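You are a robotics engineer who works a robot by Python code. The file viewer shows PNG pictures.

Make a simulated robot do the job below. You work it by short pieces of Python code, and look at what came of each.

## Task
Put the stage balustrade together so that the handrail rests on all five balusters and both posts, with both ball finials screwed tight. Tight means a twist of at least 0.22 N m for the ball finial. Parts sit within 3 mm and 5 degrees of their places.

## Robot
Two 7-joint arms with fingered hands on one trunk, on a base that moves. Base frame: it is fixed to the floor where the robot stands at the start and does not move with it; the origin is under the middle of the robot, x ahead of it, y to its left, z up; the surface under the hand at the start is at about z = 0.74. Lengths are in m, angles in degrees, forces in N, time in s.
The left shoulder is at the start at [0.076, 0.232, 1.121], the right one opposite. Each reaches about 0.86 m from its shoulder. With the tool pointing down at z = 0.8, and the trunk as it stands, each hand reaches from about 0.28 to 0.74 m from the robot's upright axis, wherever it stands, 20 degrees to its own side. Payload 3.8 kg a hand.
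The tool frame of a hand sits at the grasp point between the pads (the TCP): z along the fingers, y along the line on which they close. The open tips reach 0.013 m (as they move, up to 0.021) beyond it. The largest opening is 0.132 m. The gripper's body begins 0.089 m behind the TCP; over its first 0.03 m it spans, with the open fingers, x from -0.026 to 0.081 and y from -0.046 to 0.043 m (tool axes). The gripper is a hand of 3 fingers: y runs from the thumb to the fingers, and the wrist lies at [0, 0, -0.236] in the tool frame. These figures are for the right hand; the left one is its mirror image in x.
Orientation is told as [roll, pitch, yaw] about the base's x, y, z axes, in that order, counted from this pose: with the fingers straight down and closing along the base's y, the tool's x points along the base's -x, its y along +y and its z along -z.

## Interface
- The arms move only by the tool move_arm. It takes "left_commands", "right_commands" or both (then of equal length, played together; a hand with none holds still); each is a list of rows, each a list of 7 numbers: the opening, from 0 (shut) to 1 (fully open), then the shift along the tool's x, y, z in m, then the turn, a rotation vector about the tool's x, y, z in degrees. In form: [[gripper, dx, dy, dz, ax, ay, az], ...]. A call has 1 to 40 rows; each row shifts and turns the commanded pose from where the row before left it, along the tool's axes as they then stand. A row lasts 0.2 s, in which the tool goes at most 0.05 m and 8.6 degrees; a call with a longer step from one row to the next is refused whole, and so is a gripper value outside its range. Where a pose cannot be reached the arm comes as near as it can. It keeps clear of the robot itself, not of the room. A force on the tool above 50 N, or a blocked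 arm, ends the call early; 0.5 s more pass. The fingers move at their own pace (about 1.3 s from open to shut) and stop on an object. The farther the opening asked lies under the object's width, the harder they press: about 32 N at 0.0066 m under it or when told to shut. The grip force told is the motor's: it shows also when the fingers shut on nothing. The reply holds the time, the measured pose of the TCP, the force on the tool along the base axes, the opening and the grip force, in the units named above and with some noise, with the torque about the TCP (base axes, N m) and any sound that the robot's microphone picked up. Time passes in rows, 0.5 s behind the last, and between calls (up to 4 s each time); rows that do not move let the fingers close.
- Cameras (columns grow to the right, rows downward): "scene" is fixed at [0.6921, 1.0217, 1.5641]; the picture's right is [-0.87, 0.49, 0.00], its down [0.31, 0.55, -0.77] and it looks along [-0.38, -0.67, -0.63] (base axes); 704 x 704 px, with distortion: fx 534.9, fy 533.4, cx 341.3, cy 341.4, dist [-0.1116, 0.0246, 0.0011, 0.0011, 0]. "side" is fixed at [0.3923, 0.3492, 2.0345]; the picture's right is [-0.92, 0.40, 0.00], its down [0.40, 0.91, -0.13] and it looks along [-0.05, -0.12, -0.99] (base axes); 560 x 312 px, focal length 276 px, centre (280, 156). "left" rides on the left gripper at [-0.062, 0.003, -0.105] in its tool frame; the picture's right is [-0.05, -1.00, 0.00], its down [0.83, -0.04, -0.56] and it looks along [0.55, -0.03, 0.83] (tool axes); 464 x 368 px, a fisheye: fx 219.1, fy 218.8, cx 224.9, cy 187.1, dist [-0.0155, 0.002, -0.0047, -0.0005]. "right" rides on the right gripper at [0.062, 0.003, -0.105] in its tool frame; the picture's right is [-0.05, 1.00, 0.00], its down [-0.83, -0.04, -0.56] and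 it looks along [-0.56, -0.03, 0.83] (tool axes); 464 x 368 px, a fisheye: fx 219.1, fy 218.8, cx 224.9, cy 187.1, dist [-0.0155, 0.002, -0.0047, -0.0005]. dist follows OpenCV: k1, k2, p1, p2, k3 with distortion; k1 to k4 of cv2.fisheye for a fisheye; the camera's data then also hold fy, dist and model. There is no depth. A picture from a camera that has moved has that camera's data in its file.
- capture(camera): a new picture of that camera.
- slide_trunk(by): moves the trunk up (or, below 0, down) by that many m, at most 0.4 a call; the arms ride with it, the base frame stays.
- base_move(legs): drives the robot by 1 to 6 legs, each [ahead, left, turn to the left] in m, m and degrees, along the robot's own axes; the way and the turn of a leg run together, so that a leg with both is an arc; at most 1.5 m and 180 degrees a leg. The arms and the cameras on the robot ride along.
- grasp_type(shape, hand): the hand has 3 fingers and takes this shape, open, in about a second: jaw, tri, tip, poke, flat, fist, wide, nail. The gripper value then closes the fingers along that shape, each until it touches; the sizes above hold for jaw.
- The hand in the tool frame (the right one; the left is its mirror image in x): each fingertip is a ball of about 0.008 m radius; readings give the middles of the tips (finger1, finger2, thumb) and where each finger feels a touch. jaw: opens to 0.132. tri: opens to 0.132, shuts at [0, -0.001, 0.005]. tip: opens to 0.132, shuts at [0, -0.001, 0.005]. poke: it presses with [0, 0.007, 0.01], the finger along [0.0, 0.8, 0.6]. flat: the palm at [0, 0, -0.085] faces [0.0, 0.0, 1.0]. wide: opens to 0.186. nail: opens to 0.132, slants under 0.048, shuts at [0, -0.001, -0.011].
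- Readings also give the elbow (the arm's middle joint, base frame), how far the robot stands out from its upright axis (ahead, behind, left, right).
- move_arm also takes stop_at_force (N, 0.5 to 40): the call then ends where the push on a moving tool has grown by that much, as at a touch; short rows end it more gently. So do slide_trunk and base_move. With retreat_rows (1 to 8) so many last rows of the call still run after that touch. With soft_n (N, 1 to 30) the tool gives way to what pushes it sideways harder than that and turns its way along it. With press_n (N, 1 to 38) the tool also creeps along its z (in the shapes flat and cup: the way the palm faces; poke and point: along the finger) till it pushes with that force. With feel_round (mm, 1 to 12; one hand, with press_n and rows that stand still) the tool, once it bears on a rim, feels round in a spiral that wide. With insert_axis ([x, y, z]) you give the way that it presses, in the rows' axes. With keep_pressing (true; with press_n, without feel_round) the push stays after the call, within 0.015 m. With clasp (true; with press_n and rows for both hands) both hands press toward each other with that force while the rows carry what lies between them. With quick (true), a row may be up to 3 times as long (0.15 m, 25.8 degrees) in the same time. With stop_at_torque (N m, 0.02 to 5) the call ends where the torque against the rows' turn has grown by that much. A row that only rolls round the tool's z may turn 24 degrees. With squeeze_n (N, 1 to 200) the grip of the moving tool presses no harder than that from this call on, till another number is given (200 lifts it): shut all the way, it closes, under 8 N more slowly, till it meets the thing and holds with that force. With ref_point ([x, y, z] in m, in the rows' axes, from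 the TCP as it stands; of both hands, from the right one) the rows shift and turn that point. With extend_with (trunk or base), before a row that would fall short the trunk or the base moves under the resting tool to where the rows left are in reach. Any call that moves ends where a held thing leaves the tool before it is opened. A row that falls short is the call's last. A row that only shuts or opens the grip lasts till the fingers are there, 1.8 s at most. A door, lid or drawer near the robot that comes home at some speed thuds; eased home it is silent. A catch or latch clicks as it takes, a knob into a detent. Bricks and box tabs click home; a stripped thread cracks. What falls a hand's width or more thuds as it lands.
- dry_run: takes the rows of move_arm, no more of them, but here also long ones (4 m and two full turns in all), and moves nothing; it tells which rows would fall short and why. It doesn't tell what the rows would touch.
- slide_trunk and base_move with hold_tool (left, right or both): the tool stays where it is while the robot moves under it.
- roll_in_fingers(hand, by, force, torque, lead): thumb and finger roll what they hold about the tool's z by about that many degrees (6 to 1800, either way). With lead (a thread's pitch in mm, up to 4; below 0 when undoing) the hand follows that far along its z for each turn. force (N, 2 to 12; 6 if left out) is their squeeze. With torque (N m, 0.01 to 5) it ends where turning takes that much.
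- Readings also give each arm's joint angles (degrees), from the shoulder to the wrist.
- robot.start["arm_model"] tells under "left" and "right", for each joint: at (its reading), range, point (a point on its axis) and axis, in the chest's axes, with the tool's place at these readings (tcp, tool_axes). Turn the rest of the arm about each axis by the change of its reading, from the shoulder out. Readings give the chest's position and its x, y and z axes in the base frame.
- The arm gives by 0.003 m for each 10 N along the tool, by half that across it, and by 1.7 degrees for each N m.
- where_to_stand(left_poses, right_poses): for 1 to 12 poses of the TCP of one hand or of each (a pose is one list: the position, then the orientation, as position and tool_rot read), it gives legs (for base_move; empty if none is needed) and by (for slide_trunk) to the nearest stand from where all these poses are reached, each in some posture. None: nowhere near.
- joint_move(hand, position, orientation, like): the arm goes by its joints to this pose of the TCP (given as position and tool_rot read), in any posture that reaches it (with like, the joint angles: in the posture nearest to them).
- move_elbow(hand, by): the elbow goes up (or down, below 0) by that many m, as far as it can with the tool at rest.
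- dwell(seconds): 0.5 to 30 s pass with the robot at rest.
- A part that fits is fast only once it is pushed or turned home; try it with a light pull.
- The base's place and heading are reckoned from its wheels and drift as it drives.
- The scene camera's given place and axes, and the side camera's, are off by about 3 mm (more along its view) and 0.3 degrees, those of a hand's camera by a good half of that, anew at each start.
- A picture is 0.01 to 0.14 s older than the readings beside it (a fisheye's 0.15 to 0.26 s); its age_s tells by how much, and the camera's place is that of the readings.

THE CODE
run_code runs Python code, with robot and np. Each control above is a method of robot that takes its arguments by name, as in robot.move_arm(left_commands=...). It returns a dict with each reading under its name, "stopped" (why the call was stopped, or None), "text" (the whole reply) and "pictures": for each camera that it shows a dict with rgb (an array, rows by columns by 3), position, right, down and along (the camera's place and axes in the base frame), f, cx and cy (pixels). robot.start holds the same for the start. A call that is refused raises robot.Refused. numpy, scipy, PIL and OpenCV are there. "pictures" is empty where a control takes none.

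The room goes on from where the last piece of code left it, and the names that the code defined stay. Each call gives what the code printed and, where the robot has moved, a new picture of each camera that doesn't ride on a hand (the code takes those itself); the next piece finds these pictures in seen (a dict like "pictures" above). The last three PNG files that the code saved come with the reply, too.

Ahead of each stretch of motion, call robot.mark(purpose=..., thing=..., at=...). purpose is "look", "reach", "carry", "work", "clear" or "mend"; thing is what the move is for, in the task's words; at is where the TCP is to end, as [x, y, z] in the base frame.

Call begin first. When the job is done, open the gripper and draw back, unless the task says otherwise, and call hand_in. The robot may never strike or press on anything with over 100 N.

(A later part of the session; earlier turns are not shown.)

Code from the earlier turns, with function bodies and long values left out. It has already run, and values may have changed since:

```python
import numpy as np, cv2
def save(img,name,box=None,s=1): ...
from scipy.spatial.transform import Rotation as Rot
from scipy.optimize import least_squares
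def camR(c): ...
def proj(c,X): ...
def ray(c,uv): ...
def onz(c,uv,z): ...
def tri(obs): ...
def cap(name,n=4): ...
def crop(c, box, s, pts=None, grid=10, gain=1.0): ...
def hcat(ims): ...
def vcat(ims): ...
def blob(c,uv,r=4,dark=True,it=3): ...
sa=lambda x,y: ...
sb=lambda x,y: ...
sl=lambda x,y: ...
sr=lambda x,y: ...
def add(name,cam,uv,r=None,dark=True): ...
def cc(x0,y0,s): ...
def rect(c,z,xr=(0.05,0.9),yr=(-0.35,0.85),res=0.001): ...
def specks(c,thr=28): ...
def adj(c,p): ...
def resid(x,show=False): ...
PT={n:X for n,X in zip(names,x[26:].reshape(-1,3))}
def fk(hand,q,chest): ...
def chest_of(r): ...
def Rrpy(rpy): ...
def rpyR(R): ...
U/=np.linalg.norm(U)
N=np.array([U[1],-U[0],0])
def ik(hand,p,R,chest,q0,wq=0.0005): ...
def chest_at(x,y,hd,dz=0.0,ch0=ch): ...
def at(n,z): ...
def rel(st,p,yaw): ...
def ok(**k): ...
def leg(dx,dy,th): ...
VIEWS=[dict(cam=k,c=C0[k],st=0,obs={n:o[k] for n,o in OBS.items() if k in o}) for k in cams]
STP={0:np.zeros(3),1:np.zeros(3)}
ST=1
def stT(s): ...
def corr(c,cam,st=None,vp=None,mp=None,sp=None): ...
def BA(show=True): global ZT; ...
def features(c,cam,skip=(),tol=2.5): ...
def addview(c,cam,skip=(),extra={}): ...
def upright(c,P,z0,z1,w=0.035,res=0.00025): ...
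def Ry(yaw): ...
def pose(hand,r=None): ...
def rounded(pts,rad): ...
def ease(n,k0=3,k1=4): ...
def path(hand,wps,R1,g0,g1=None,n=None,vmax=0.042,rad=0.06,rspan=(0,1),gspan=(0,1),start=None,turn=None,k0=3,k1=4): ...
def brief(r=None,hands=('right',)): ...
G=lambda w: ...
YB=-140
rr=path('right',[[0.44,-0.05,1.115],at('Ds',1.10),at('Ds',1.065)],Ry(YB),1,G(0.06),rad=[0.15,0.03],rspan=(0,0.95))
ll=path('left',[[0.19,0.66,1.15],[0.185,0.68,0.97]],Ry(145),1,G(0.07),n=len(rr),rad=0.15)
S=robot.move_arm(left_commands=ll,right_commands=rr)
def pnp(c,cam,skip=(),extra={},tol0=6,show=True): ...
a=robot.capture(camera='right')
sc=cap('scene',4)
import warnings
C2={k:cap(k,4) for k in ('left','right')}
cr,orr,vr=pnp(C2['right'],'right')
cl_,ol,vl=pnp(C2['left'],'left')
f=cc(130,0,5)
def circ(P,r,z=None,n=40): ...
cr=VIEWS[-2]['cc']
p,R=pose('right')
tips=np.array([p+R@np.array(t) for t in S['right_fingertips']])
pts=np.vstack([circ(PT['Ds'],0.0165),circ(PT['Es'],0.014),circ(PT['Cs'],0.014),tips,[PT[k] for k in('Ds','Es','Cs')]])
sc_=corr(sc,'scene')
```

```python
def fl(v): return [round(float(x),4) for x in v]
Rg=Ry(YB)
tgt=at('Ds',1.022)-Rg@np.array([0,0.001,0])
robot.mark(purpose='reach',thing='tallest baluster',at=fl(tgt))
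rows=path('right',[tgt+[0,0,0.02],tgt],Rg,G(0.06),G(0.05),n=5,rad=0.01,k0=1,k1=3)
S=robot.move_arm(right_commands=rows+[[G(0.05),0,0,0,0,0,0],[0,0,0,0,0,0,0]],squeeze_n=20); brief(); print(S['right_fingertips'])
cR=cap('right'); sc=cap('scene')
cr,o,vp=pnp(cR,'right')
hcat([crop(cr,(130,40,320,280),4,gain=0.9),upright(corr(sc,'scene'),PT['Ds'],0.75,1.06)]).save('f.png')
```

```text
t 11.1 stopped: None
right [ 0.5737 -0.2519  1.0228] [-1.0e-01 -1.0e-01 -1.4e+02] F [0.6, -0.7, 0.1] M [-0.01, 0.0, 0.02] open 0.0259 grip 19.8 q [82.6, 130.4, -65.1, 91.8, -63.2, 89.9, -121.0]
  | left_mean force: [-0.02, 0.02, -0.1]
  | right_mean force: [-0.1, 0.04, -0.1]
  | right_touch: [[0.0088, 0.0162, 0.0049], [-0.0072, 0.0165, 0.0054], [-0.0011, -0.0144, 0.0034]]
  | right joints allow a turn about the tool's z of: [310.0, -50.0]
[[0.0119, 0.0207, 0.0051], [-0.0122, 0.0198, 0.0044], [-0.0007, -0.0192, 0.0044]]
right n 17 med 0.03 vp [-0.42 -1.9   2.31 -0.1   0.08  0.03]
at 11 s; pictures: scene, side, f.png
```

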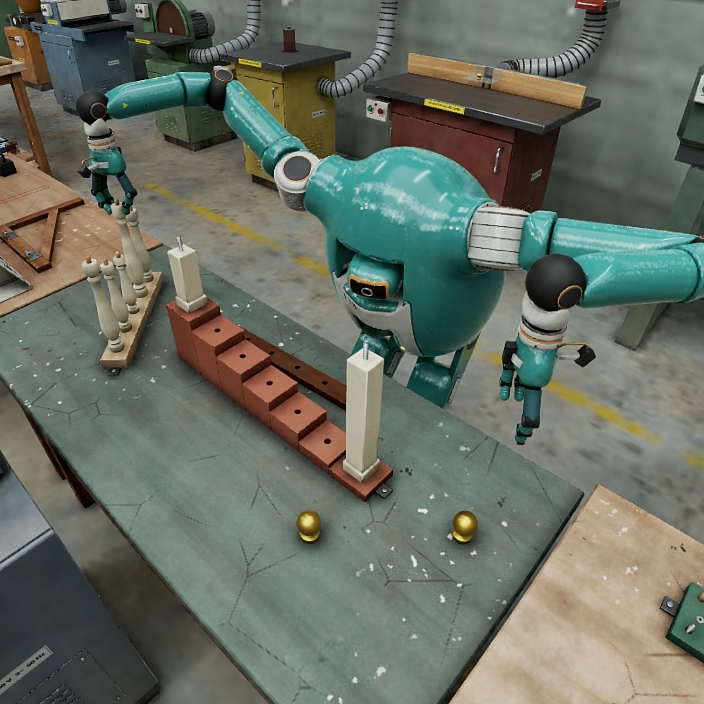

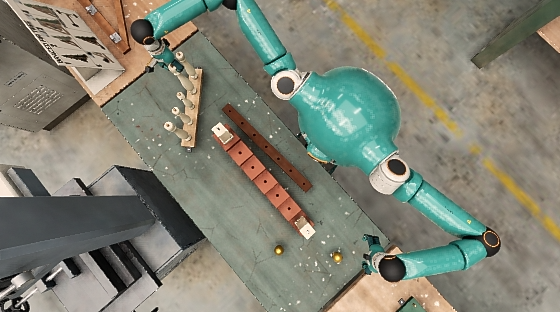

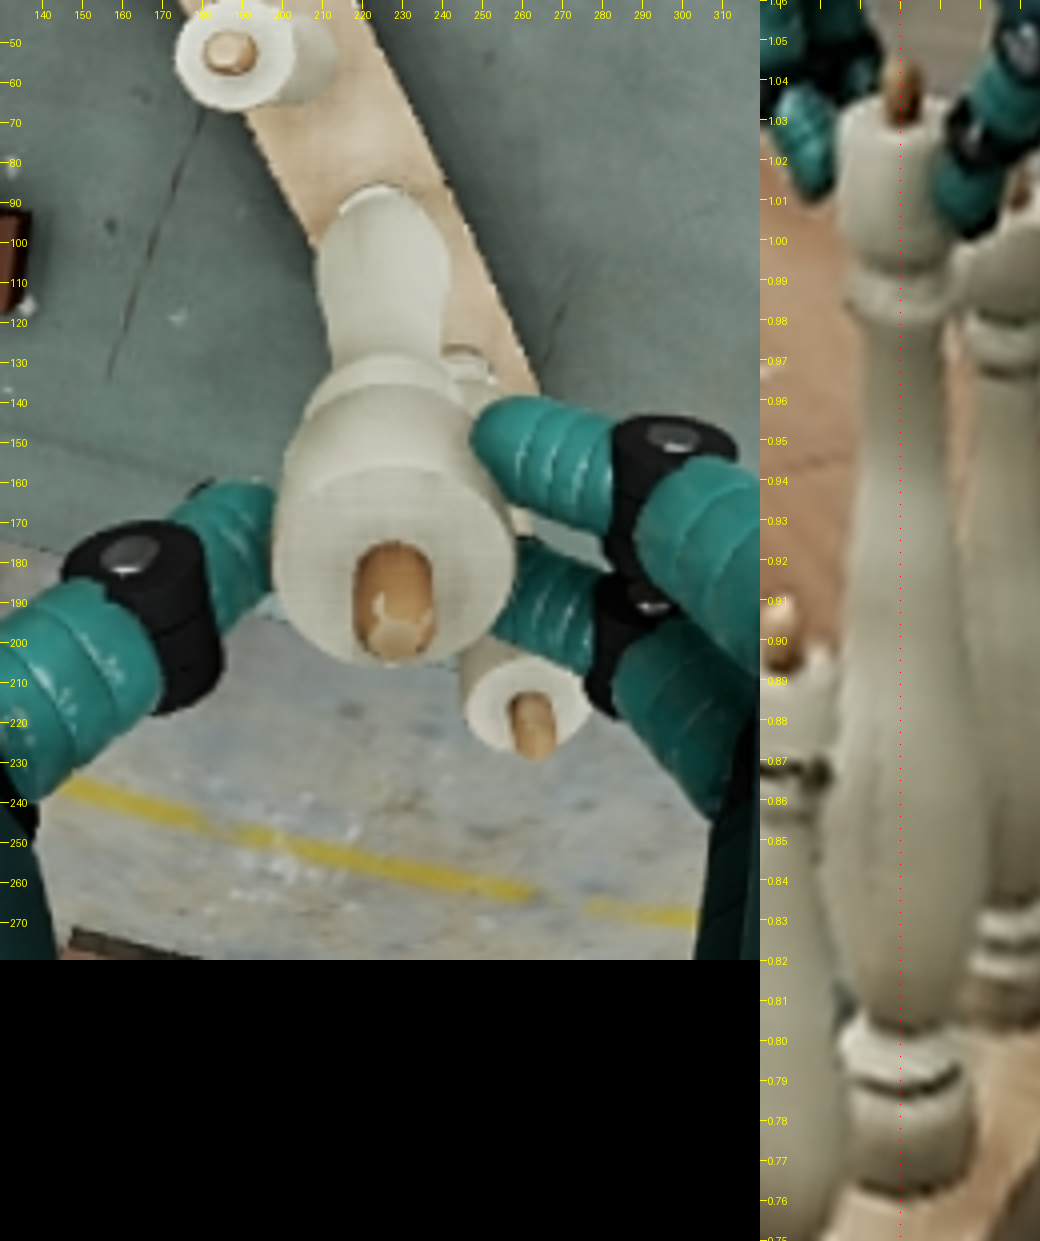

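```python
VIEWS.append(dict(cam='right',c=cR,st=ST,obs=o))
GR={'D':dict(S=S,cR=cR,sc=sc)}
robot.mark(purpose='carry',thing='tallest baluster',at=fl(at('h5',1.06)))
def zrows(ds,g): return [[g,0,0,float(d),0,0,0] for d in ds]
S=robot.move_arm(right_commands=zrows([-0.003,-0.006,-0.009,-0.012,-0.012,-0.008,0,0],0)); brief()
cR=cap('right'); sc=cap('scene')
cr,o,vp=pnp(cR,'right')
hcat([crop(cr,(130,40,320,280),4,gain=0.9),upright(corr(sc,'scene'),PT['Ds'],0.76,1.11)]).save('f.png')
```

```text
t 12.8 stopped: None
right [ 0.5729 -0.2515  1.0731] [-1.0e-01 -1.0e-01 -1.4e+02] F [0.4, 0.0, -0.9] M [-0.01, 0.03, 0.0] open 0.0259 grip 20.8 q [82.2, 129.2, -56.3, 86.2, -63.8, 99.5, -121.2]
  | left_mean force: [-0.03, -0.11, -0.13]
  | right_mean force: [-0.19, 0.07, -1.36]
  | right_touch: [[0.0085, 0.0157, 0.0048], [-0.0079, 0.0161, 0.0051], [-0.001, -0.0145, 0.0043]]
  | right joints allow a turn about the tool's z of: [310.0, -50.0]
right n 18 med 0.03 vp [-1.05 -0.19  0.02 -0.05  0.   -0.06]
at 13 s; pictures: scene, side, f.png
```

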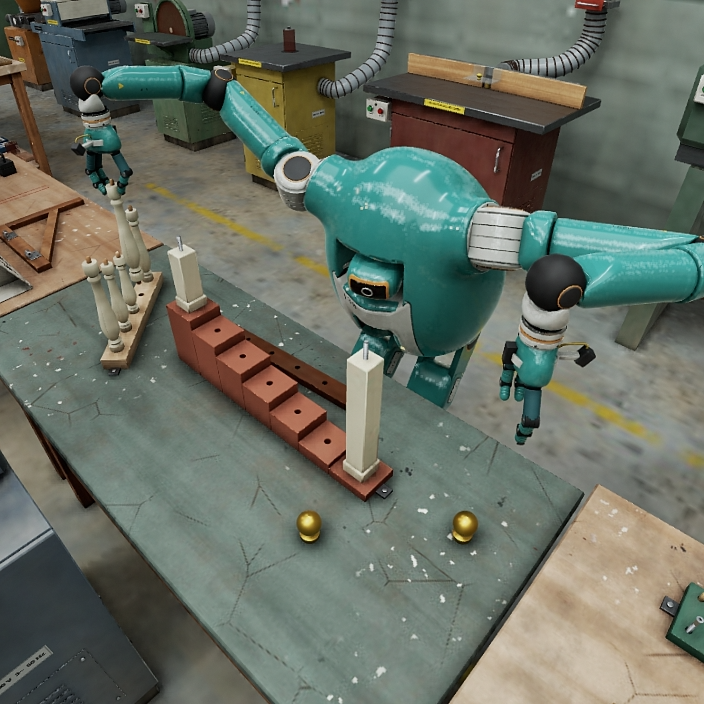

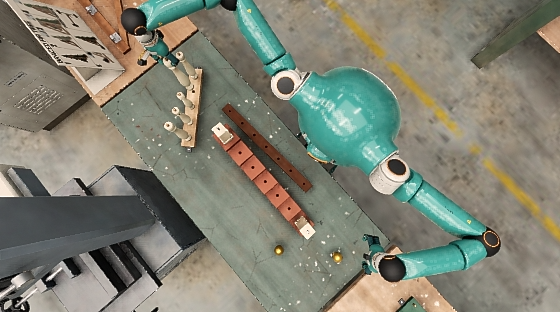

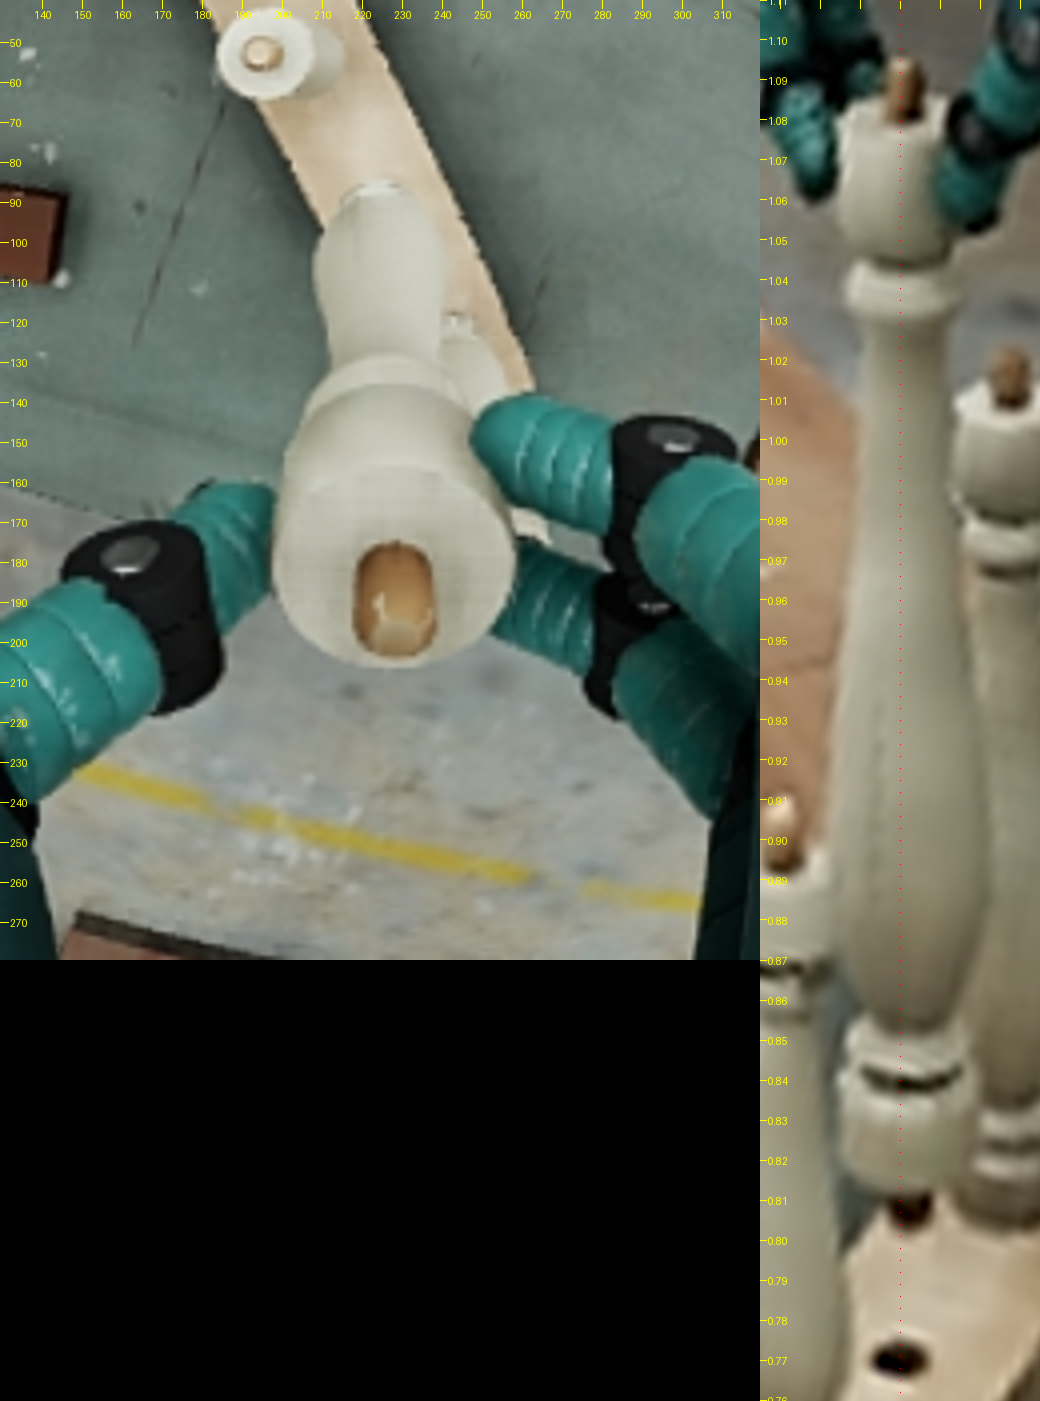

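```python
VIEWS.append(dict(cam='right',c=cR,st=ST,obs=o)); BA()
def nu(n,u,z): return n*N+u*U+np.array([0,0,z])
uo=lambda k:PT[k]@U
p,R=pose('right')
off=at('Ds',0)-pose('right',GR['D']['S'])[0]; off[2]=0; print('axis offset at grasp',off)
tgt=at('h5',1.046)-off
rows=path('right',[nu(0.40,-0.31,1.075),nu(0.40,uo('h5')-0.04,1.07),tgt+[0,0,0.02],tgt],Rg,0,rad=[0.1,0.09,0.02],k0=4,k1=6)
d=robot.dry_run(right_commands=rows); print(len(rows),d['text'])
if 'every row is in reach' in d['text']:
    S=robot.move_arm(right_commands=rows+zrows([0,0,0],0)); brief(); print(S['right_elbow'])
    cR=cap('right'); sc=cap('scene'); cL=cap('left')
    cr,o,vp=pnp(cR,'right'); cl_,ol,vl=pnp(cL,'left')
    hcat([crop(cr,(130,0,320,240),4,gain=0.9,pts=proj(cr,[PT['h5'],PT['h4']])),upright(corr(sc,'scene'),PT['h5'],0.74,1.09),upright(cl_,PT['h5'],0.74,1.09)]).save('f.png')
```

```text
scene [ 1.51  0.25  1.54 -0.2   0.27  0.14]
side [1.12 3.49 1.88 0.04 0.1  0.07]
left [-0.53 -0.2  -2.89 -0.21 -0.04  0.04]
right [ 1.66 -0.19  1.28 -0.12  0.11 -0.15]
stance 1 [-1.09 -0.86] 0.107
0 scene 47 med 0.05 max 0.46 [ 0.  0.  0. -0.  0.  0.]
1 side 58 med 0.07 max 0.88 [0. 0. 0. 0. 0. 0.]
2 left 40 med 0.05 max 0.74 [ 0.32  0.09  0.14 -0.   -0.02 -0.04]
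3 right 41 med 0.04 max 2.41 [ 0.25  0.25 -0.07 -0.06 -0.02  0.03]
4 left 26 med 0.05 max 0.18 [-0.27 -0.22 -0.26  0.01  0.06 -0.1 ]
5 right 35 med 0.05 max 0.24 [-0.16 -0.16 -0.12  0.04 -0.07 -0.1 ]
6 right 20 med 0.06 max 0.2 [ 0.4   0.44 -0.55  0.01  0.04  0.04]
7 left 14 med 0.04 max 0.16 [-0.09  0.11 -0.13 -0.06 -0.05  0.15]
8 right 17 med 0.03 max 0.52 [-0.02 -0.76  1.13 -0.01  0.12  0.06]
9 right 18 med 0.04 max 0.15 [-0.33  0.21 -0.28 -0.01 -0.05 -0.06]
table [0.7412 0.7607]
axis offset at grasp [ 0.00184159 -0.00086285  0.        ]
24 every row is in reach
right fingertips at the last pose, as now bent (base frame): [[0.409, 0.426, 1.036], [0.389, 0.411, 1.036], [0.373, 0.449, 1.037]]
t 18.5 stopped: None
right [0.3846 0.4328 1.0414] [ 1.0e-01  0.0e+00 -1.4e+02] F [-0.4, 0.7, -0.5] M [-0.01, -0.01, -0.01] open 0.0262 grip 20.1 q [131.7, 28.4, -68.5, 89.8, -70.9, 98.4, -15.1]
  | left_mean force: [0.16, -0.27, 0.25]
  | right_mean force: [0.21, 0.14, -1.55]
  | right_touch: [[0.0093, 0.0155, 0.0054], [-0.0076, 0.0169, 0.0051], [-0.001, -0.0138, 0.0034]]
  | right joints allow a turn about the tool's z of: [210.0, -160.0]
[0.4821, 0.1567, 1.2248]
right n 21 med 0.06 vp [ 1.97  1.44  1.02 -0.05  0.06  0.08]
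left n 16 med 0.05 vp [-0.61 -0.43 -0.03 -0.25  0.06 -0.14]
at 19 s; pictures: scene, side, f.png
```

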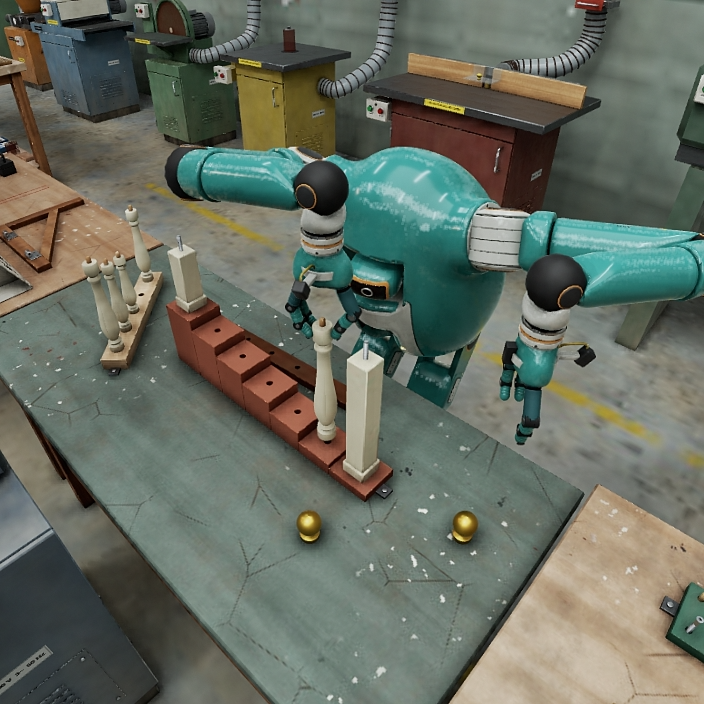

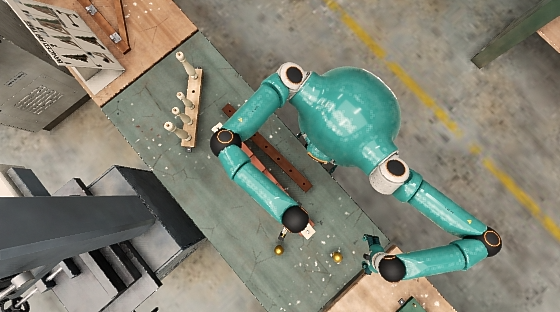

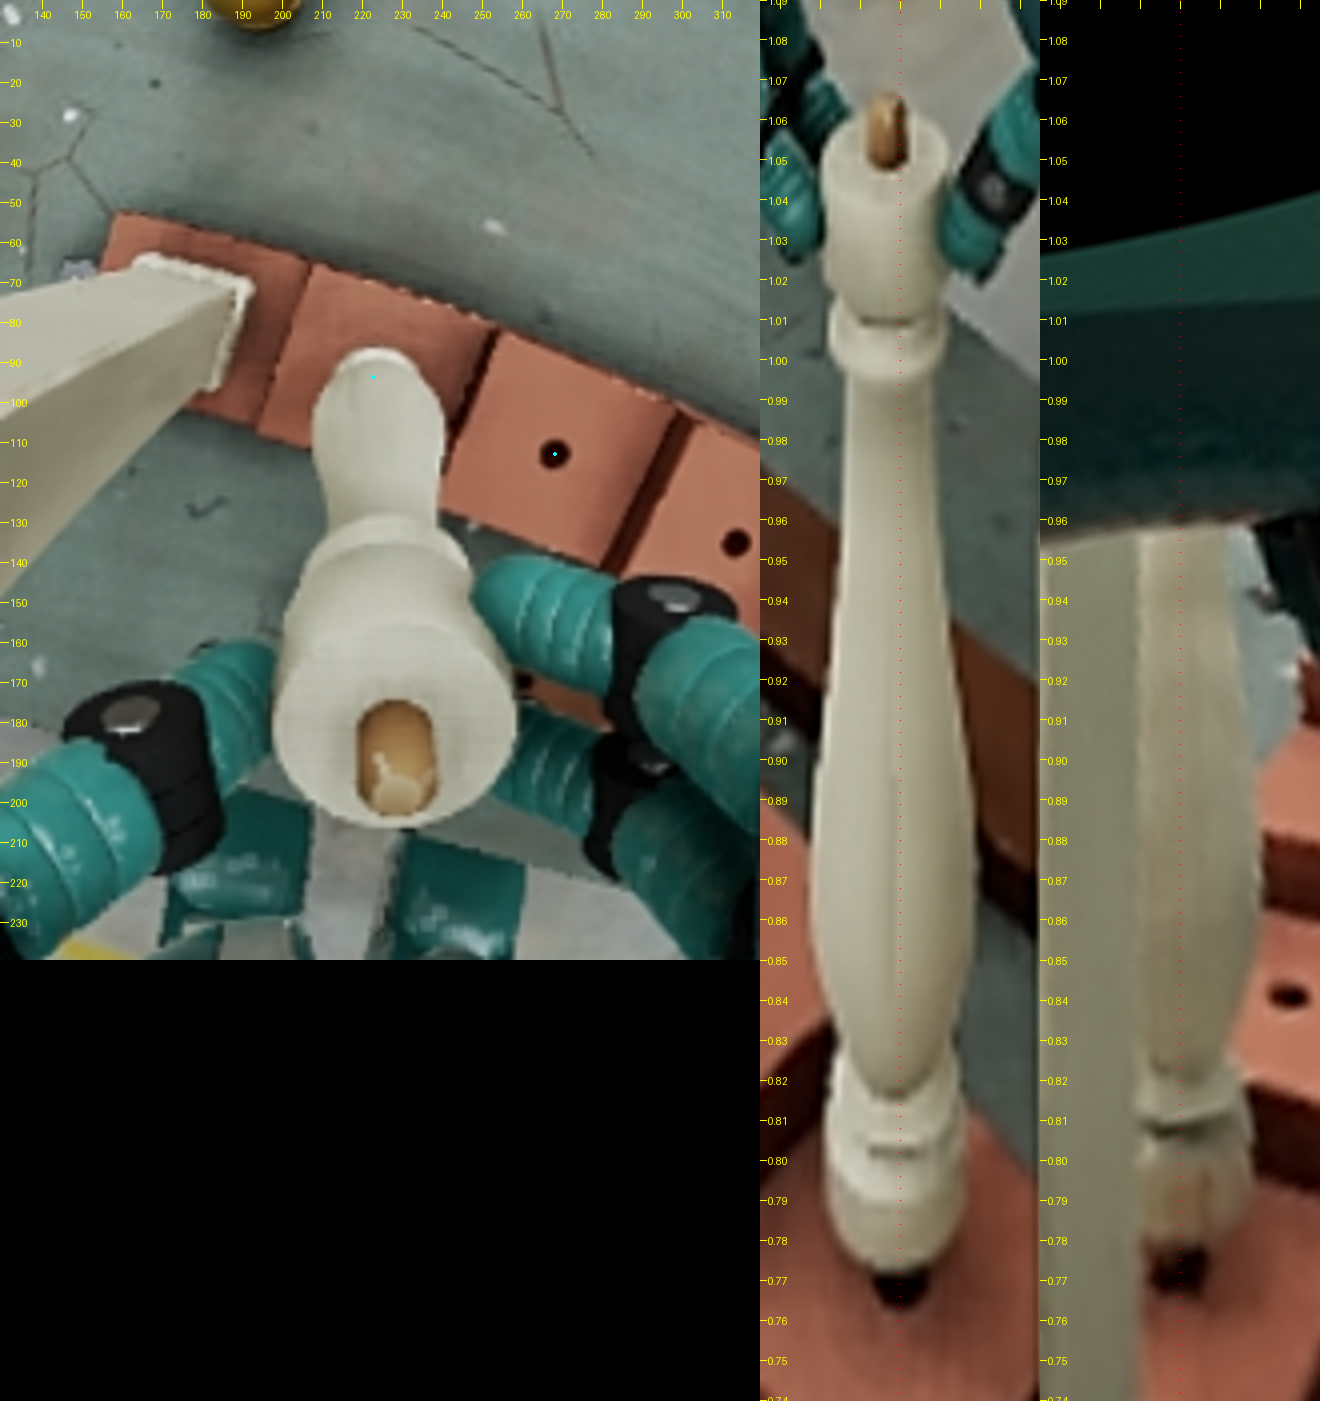

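```python
VIEWS.append(dict(cam='right',c=cR,st=ST,obs=o))
def fixrow(hand,top,bot,L,g=0,dz=0):
    # rows that move the held top by -top and the foot by -bot (mm, world xy)
    p,R=pose(hand); t=np.r_[np.array(top)*1e-3,0]; b=np.r_[np.array(bot)*1e-3,0]
    ax=(t-b)/L+[0,0,1]; rv=np.cross(ax/np.linalg.norm(ax),[0,0,1.])
    return [g,*map(float,R.T@(-t+[0,0,dz])),*map(float,np.degrees(R.T@rv))]
robot.mark(purpose='carry',thing='tallest baluster',at=fl(at('h5',1.022)))
r0=fixrow('right',(3.6,-0.7),(0.6,-1.6),0.27)
half=[0]+[v/2 for v in r0[1:]]
S=robot.move_arm(right_commands=[half,half]+zrows([0.001,0.002,0.002,0.003,0.003,0.003,0.003,0.002,0.002,0.002],0),stop_at_force=4); brief()
cR=cap('right'); sc=cap('scene'); cL=cap('left')
cr,o,vp=pnp(cR,'right'); cl_,ol,vl=pnp(cL,'left')
hcat([crop(cr,(130,0,320,240),4,gain=0.9,pts=proj(cr,[PT['h5'],PT['h4']])),upright(corr(sc,'scene'),PT['h5'],0.74,1.09),upright(cl_,PT['h5'],0.74,1.09)]).save('f.png')
```

```text
t 21.6 stopped: stopped in row 12 (right hand): the force on the tool changed by as much as was asked; the commanded pose now lies on the row's line, as far along as the tool got
right [0.3805 0.434  1.0207] [   0.5    0.8 -140. ] F [0.2, 0.9, 1.0] M [0.0, -0.04, -0.01] open 0.0263 grip 19.6 q [130.2, 28.0, -69.7, 92.0, -72.9, 96.6, -13.5]
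  | right_touch: [[0.0091, 0.0158, 0.0047], [-0.0081, 0.0167, 0.0055], [-0.0004, -0.0139, 0.0029]]
  | right joints allow a turn about the tool's z of: [210.0, -160.0]
  | stopped in row 12 (right hand): the force on the tool changed by as much as was asked; the commanded pose now lies on the row's line, as far along as the tool got
right n 20 med 0.08 vp [2.33 1.16 1.75 0.08 0.01 0.09]
left n 17 med 0.07 vp [-0.96 -0.37  0.45 -0.23  0.12 -0.16]
at 22 s; pictures: scene, side, f.png
```

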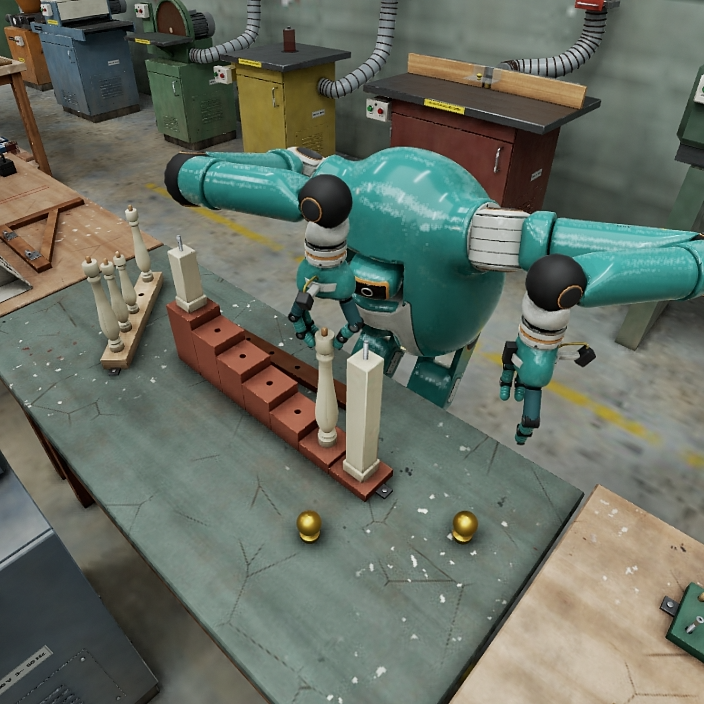

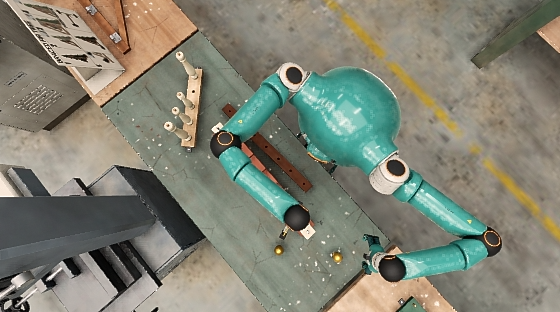

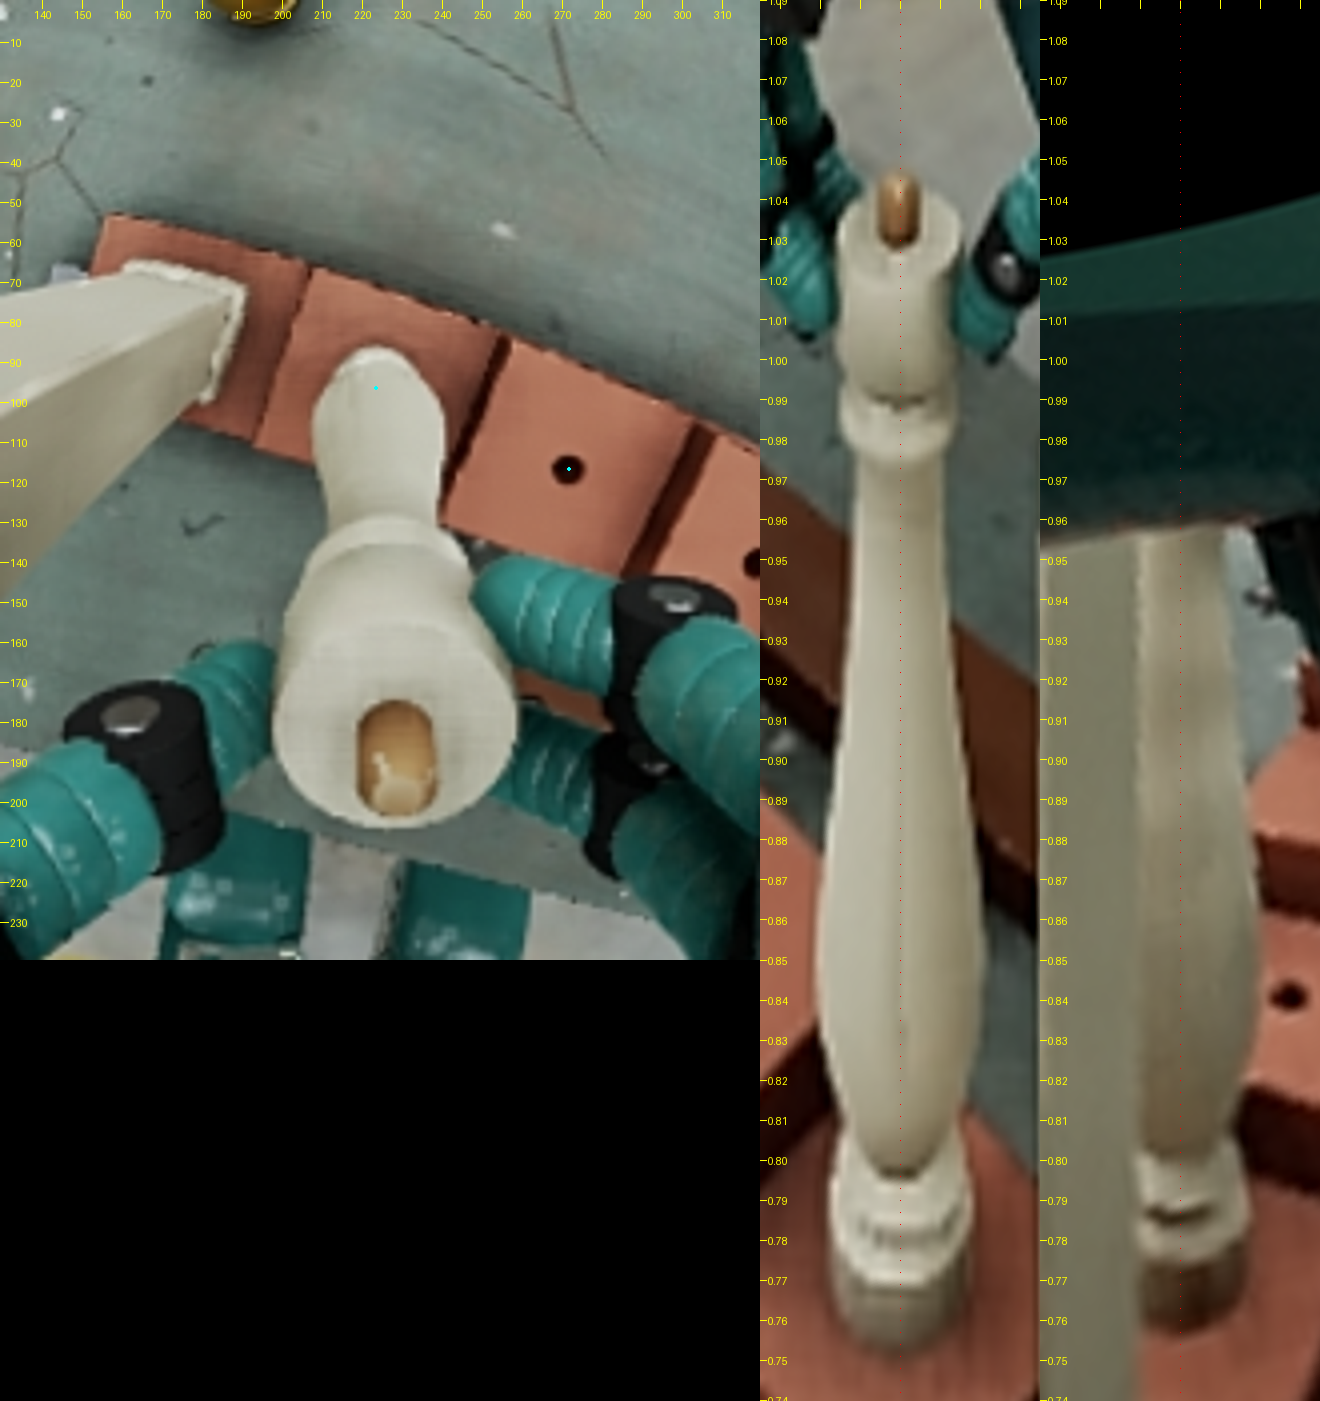

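```python
import re,json
def dry_tips(hand,rows):
    d=robot.dry_run(**{hand+'_commands':rows})
    m=re.search(hand+r' fingertips at the last pose[^:]*: (\[\[.*?\]\])',d['text'])
    return np.array(json.loads(m.group(1))),d
t0,d=dry_tips('right',[[0,0,0,0,0,0,0]]); print(d['text'])
tx,d=dry_tips('right',[[0,2,0,0,0,0,0]]); print(d['text'])
ty,d=dry_tips('right',[[0,0,2,0,0,0,0]]); print(d['text'])
ex=(tx-t0).mean(0)/2; ey=(ty-t0).mean(0)/2; print(ex,ey,np.linalg.norm(ex),np.linalg.norm(ey))
Rc=np.stack([ex,ey,np.cross(ex,ey)],1); print(rpyR(Rc),S['right_tool_rot'])
print(t0.mean(0)-Rc@np.mean(S['right_fingertips'],0),S['right_position'])
```

```text
every row is in reach
right fingertips at the last pose, as now bent (base frame): [[0.405, 0.426, 1.016], [0.386, 0.412, 1.016], [0.37, 0.45, 1.017]]
Traceback (most recent call last):
  File "code20", line 8, in <module>
    tx,d=dry_tips('right',[[0,2,0,0,0,0,0]]); print(d['text'])
         ~~~~~~~~^^^^^^^^^^^^^^^^^^^^^^^^^^^
  File "code20", line 4, in dry_tips
    d=robot.dry_run(**{hand+'_commands':rows})
Refused: 2 is not a number from -1.5 to 1.5
at 22 s; pictures: scene, side
```

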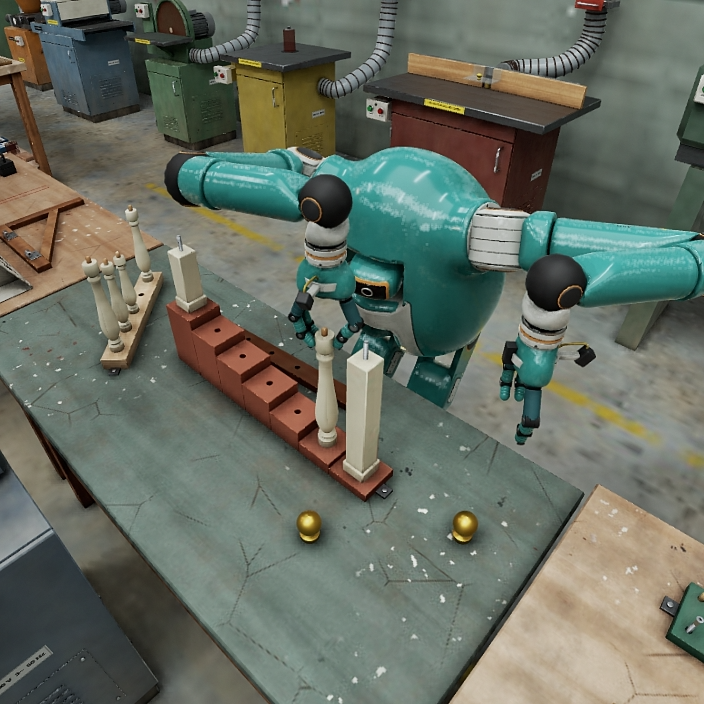

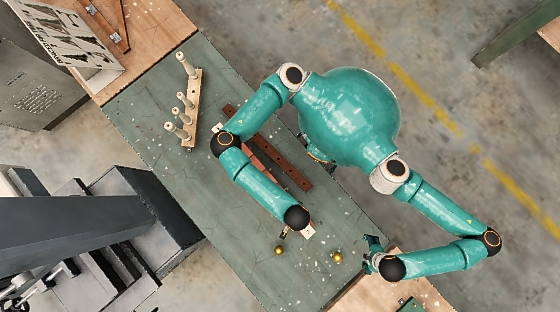

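```python
tx,d=dry_tips('right',[[0,1,0,0,0,0,0]]); print(d['text'])
ty,d=dry_tips('right',[[0,0,1,0,0,0,0]]); print(d['text'])
ex=(tx-t0).mean(0); ey=(ty-t0).mean(0); print(ex,ey,np.linalg.norm(ex),np.linalg.norm(ey))
Rc=np.stack([ex,ey,np.cross(ex,ey)],1); print(rpyR(Rc),S['right_tool_rot'])
print(t0.mean(0)-Rc@np.mean(S['right_fingertips'],0),S['right_position'])
```

```text
right hand would fall short: row 1 (row 1: the arm is stretched; short by 0.829 m and 0.0 degrees; no clear posture reaches the last pose from here; with extend_with the robot looks for a place from which the rows are in reach)
right fingertips at the last pose, as now bent (base frame): [[1.174, 1.066, 1.027], [1.155, 1.051, 1.027], [1.139, 1.09, 1.028]]
right hand would fall short: row 1 (row 1: the arm is stretched; short by 0.326 m and 0.0 degrees; no clear posture reaches the last pose from here; it does with the base 0.318 m ahead and -0.318 to the left; with extend_with the robot looks for a place from which the rows are in reach)
right fingertips at the last pose, as now bent (base frame): [[1.045, -0.343, 1.027], [1.026, -0.357, 1.026], [1.009, -0.319, 1.028]]
[0.769      0.63966667 0.011     ] [ 0.63966667 -0.769       0.01066667] 1.0003276685388867 1.0003240586041215
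[   0.61096857    0.63002401 -140.24240784] [0.5, 0.8, -140.1]
[0.38270715 0.43479316 1.02009768] [0.3819, 0.4349, 1.0207]
at 22 s; pictures: scene, side
```

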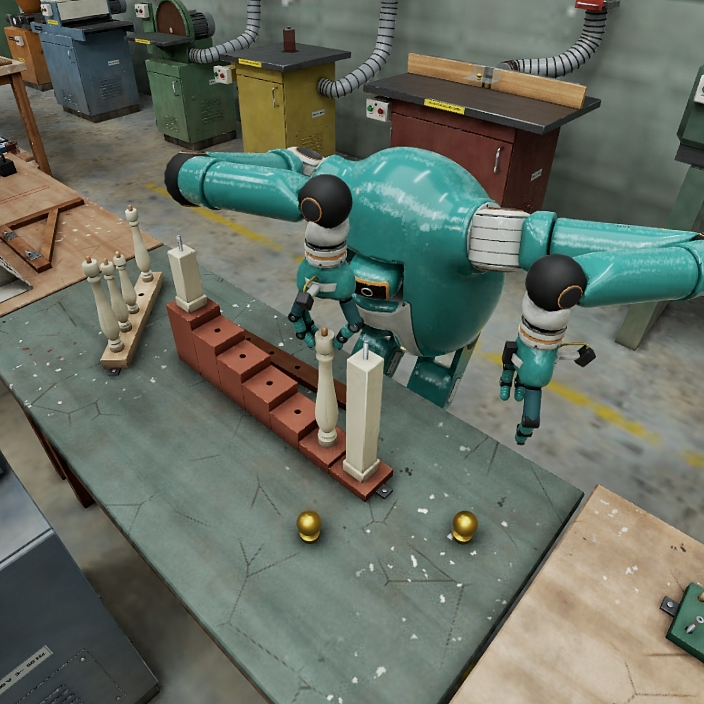

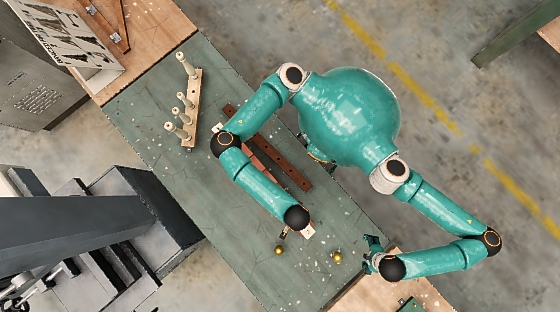

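```python
def cmd(hand):
    t0,_=dry_tips(hand,[[0,0,0,0,0,0,0]]); tx,_=dry_tips(hand,[[0,1.5,0,0,0,0,0]]); ty,_=dry_tips(hand,[[0,0,1.5,0,0,0,0]])
    ex=(tx-t0).mean(0)/1.5; ey=(ty-t0).mean(0)/1.5
    u,s,vt=np.linalg.svd(np.stack([ex,ey,np.cross(ex,ey)],1)); Rc=u@vt
    p=t0.mean(0)-Rc@np.mean(S[hand+'_fingertips'],0); Rs,ts=stT(STP[ST])
    return Rs@p+ts,Rs@Rc
def go(right=None,left=None,check=True,**k):
    global S
    a={}
    if right is not None: a['right_commands']=right
    if left is not None: a['left_commands']=left
    if check:
        d=robot.dry_run(**a)
        if 'every row is in reach' not in d['text']: raise RuntimeError(d['text'])
    S=robot.move_arm(**a,**k); brief(hands=[h for h in('right','left') if h+'_commands' in a]); return S
def show_top(key,r):
    global cR,cr,o,vp
    cR=cap('right'); cr,o,vp=pnp(cR,'right'); p,R=pose('right'); c0=corr(cR,'right')
    uv=proj(c0,PT[key+'s'])[0]
    return crop(c0,(uv[0]-45,uv[1]-45,uv[0]+45,uv[1]+45),9,pts=proj(c0,np.vstack([circ(PT[key+'s'],r),PT[key+'s']])),gain=0.9)
GO=G(0.052)
st=cmd('right')
robot.mark(purpose='clear',thing='tallest baluster',at=fl(st[0]+[0,0,0.06]))
go([[GO,0,0,0,0,0,0]],check=False)
tgt=at('As',1.04)-Rg@np.array([0,0.001,0])
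robot.mark(purpose='reach',thing='second baluster',at=fl(tgt))
rows=path('right',[st[0]+[0,0,0.075],at('As',1.095),tgt],Rg,GO,G(0.056),rad=[0.04,0.06],start=st,rspan=(0.1,0.9))
go(rows+zrows([0],G(0.056))); print(S['right_elbow'])
hcat([show_top('A',0.016),upright(corr(cap('scene'),'scene'),PT['h5'],0.74,1.06)]).save('f.png')
```

```text
t 23.5 stopped: None
right [0.382  0.4342 1.0194] [   0.5    0.8 -140. ] F [-0.2, 0.4, -0.7] M [-0.01, 0.0, 0.02] open 0.0524 grip 0.1 q [130.1, 28.1, -69.7, 92.2, -72.9, 96.5, -13.6]
  | left_mean force: [-0.09, 0.08, 0.15]
  | right_mean force: [-0.02, 0.08, 0.24]
  | right joints allow a turn about the tool's z of: [210.0, -160.0]
t 27.9 stopped: None
right [ 0.677  -0.0539  1.042 ] [ 1.000e-01  1.000e-01 -1.401e+02] F [0.7, -0.4, -0.2] M [0.01, 0.0, -0.01] open 0.0554 grip 0.1 q [109.0, 96.6, -68.0, 84.8, -76.4, 104.3, -91.8]
  | right joints allow a turn about the tool's z of: [260.0, -80.0]
[0.4332, -0.2092, 1.195]
right n 23 med 0.09 vp [-0.45  2.1  -0.96 -0.06  0.03 -0.06]
at 28 s; pictures: scene, side, f.png
```

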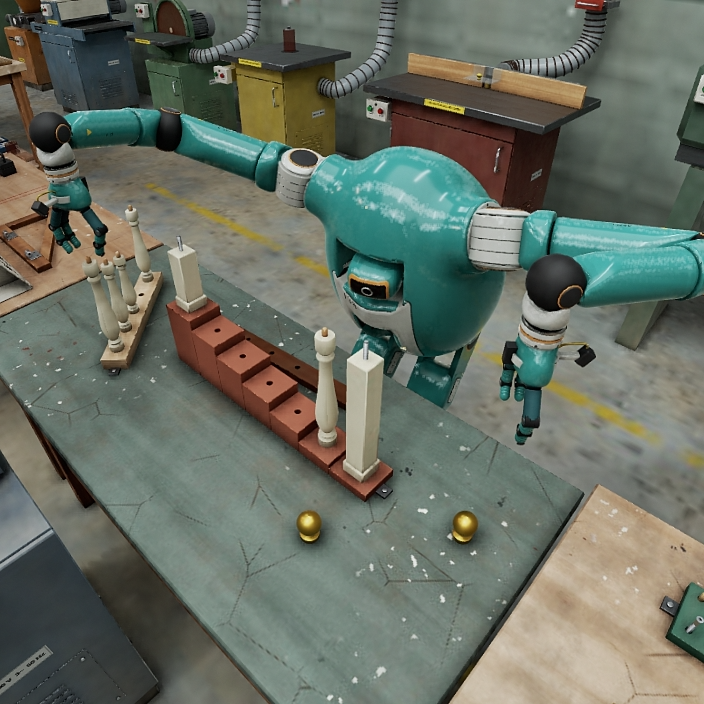

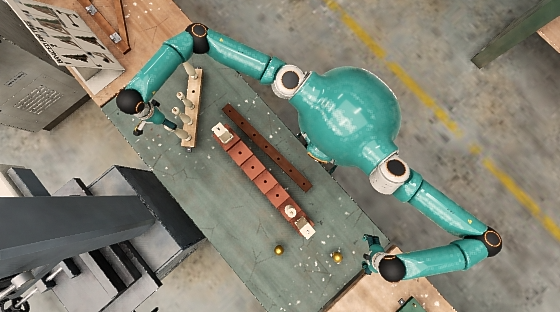

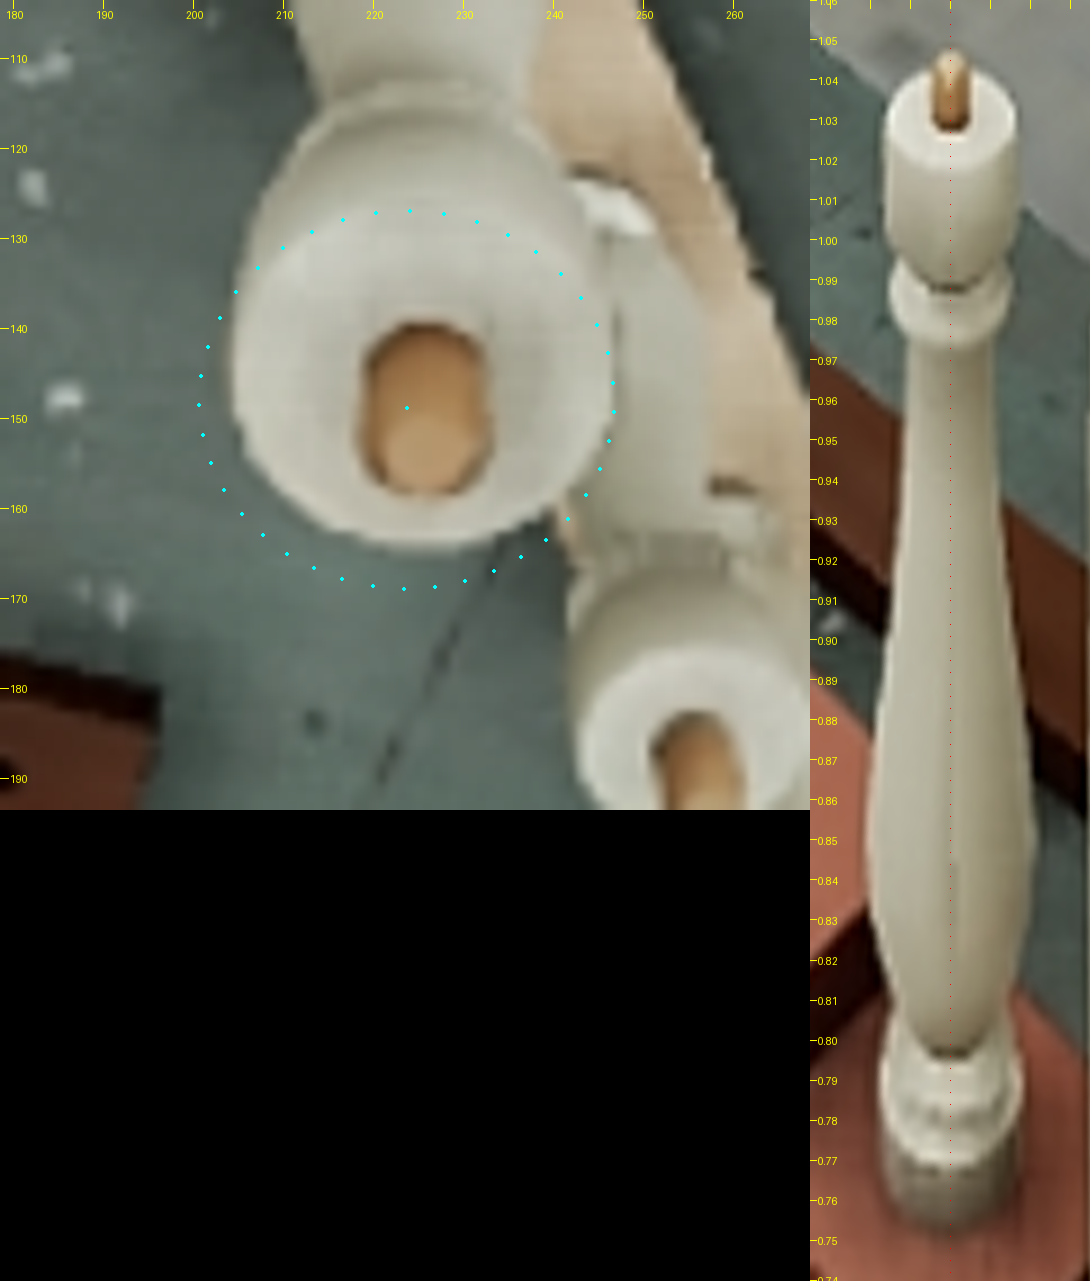

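```python
def grasp(key,uv,depth):
    global GR
    c0=corr(cR,'right'); X=onz(c0,uv,PT[key+'s'][2]); print('seen at',X.round(4),'was',PT[key+'s'].round(4))
    p,R=pose('right'); st=cmd('right')
    tgt=X-Rg@np.array([0,0.0007,0])+[0,0,0.005-depth]; d=(st[0]-p); d[2]=0; tgt=tgt+d*0.5
    robot.mark(purpose='reach',thing='baluster',at=fl(tgt))
    rows=path('right',[tgt+[0,0,0.02],tgt],Rg,G(0.056),G(0.048),n=5,rad=0.01,k0=1,k1=3,start=st)
    go(rows+[[G(0.048),0,0,0,0,0,0],[0,0,0,0,0,0,0]],squeeze_n=20); print(S['right_fingertips'])
    GR[key]=dict(S=S,X=X,cR=cap('right'))
o.update(As=np.array([225.6,145.5]),Bs=np.array([255.7,186.3])); VIEWS.append(dict(cam='right',c=cR,st=ST,obs=o)); BA()
grasp('A',(225.6,145.5),0.012)
hcat([crop(GR['A']['cR'],(130,40,320,280),4,gain=0.9),upright(corr(cap('scene'),'scene'),PT['As'],0.75,1.06)]).save('f.png')
for k in 'ABCDE': print(k,PT[k+'s'].round(4))
for k in range(1,6): print(k,PT[f'h{k}'].round(4))
```

```text
scene [ 1.37  1.89 -0.58 -0.18  0.28  0.12]
side [0.91 4.03 0.64 0.03 0.1  0.07]
left [-0.58 -0.85 -2.98 -0.21 -0.03  0.04]
right [ 2.18  0.06  1.57 -0.13  0.12 -0.14]
stance 1 [-0.66 -0.6 ] 0.12
0 scene 47 med 0.05 max 0.46 [ 0.  0. -0. -0.  0.  0.]
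1 side 58 med 0.07 max 0.89 [0. 0. 0. 0. 0. 0.]
2 left 40 med 0.05 max 0.72 [ 0.13  0.1   0.15 -0.01 -0.04 -0.06]
3 right 41 med 0.06 max 2.38 [-0.02  0.15  0.06 -0.04 -0.05  0.01]
4 left 26 med 0.05 max 0.24 [-0.53 -0.09 -0.33 -0.02  0.02 -0.11]
5 right 35 med 0.04 max 0.23 [-0.31 -0.44  0.05  0.06 -0.08 -0.11]
6 right 20 med 0.05 max 0.19 [ 0.44  0.17 -0.55  0.05  0.04  0.04]
7 left 14 med 0.04 max 0.16 [ 0.36 -0.08 -0.08 -0.02  0.01  0.17]
8 right 17 med 0.04 max 0.68 [-0.01 -0.93  1.08  0.04  0.13  0.08]
9 right 18 med 0.04 max 0.16 [-0.33  0.   -0.25  0.03 -0.05 -0.06]
10 right 21 med 0.05 max 0.25 [ 0.81  0.1   0.63 -0.09  0.05  0.08]
11 right 25 med 0.08 max 0.43 [-0.39  0.95 -0.89 -0.08 -0.   -0.07]
table [0.7399 0.7596]
seen at [ 0.6815 -0.0536  1.0047] was [ 0.6803 -0.0539  1.0047]
t 31.0 stopped: None
right [ 0.6811 -0.053   0.9982] [ 1.000e-01  1.000e-01 -1.401e+02] F [0.3, -0.8, -0.3] M [0.0, 0.03, 0.02] open 0.024 grip 16.3 q [103.8, 97.4, -69.2, 87.8, -76.6, 97.5, -91.5]
  | left_mean force: [0.0, 0.0, -0.12]
  | right_mean force: [-0.04, 0.05, 0.07]
  | right_touch: [[0.0084, 0.0147, 0.0046], [-0.008, 0.0156, 0.0049], [-0.0009, -0.0137, 0.0038]]
  | right joints allow a turn about the tool's z of: [260.0, -80.0]
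[[0.0116, 0.0189, 0.0051], [-0.0119, 0.0199, 0.0054], [0.0006, -0.0201, 0.0038]]
A [ 0.6803 -0.0539  1.0047]
B [ 0.6456 -0.1202  0.9546]
C [ 0.6107 -0.187   0.9289]
D [ 0.5764 -0.2529  1.0297]
E [ 0.541  -0.32    0.9796]
1 [0.4799 0.1283 0.8695]
2 [0.4561 0.2045 0.8446]
3 [0.4319 0.2808 0.8196]
4 [0.4075 0.3571 0.7943]
5 [0.3836 0.4331 0.7694]
at 31 s; pictures: scene, side, f.png
```

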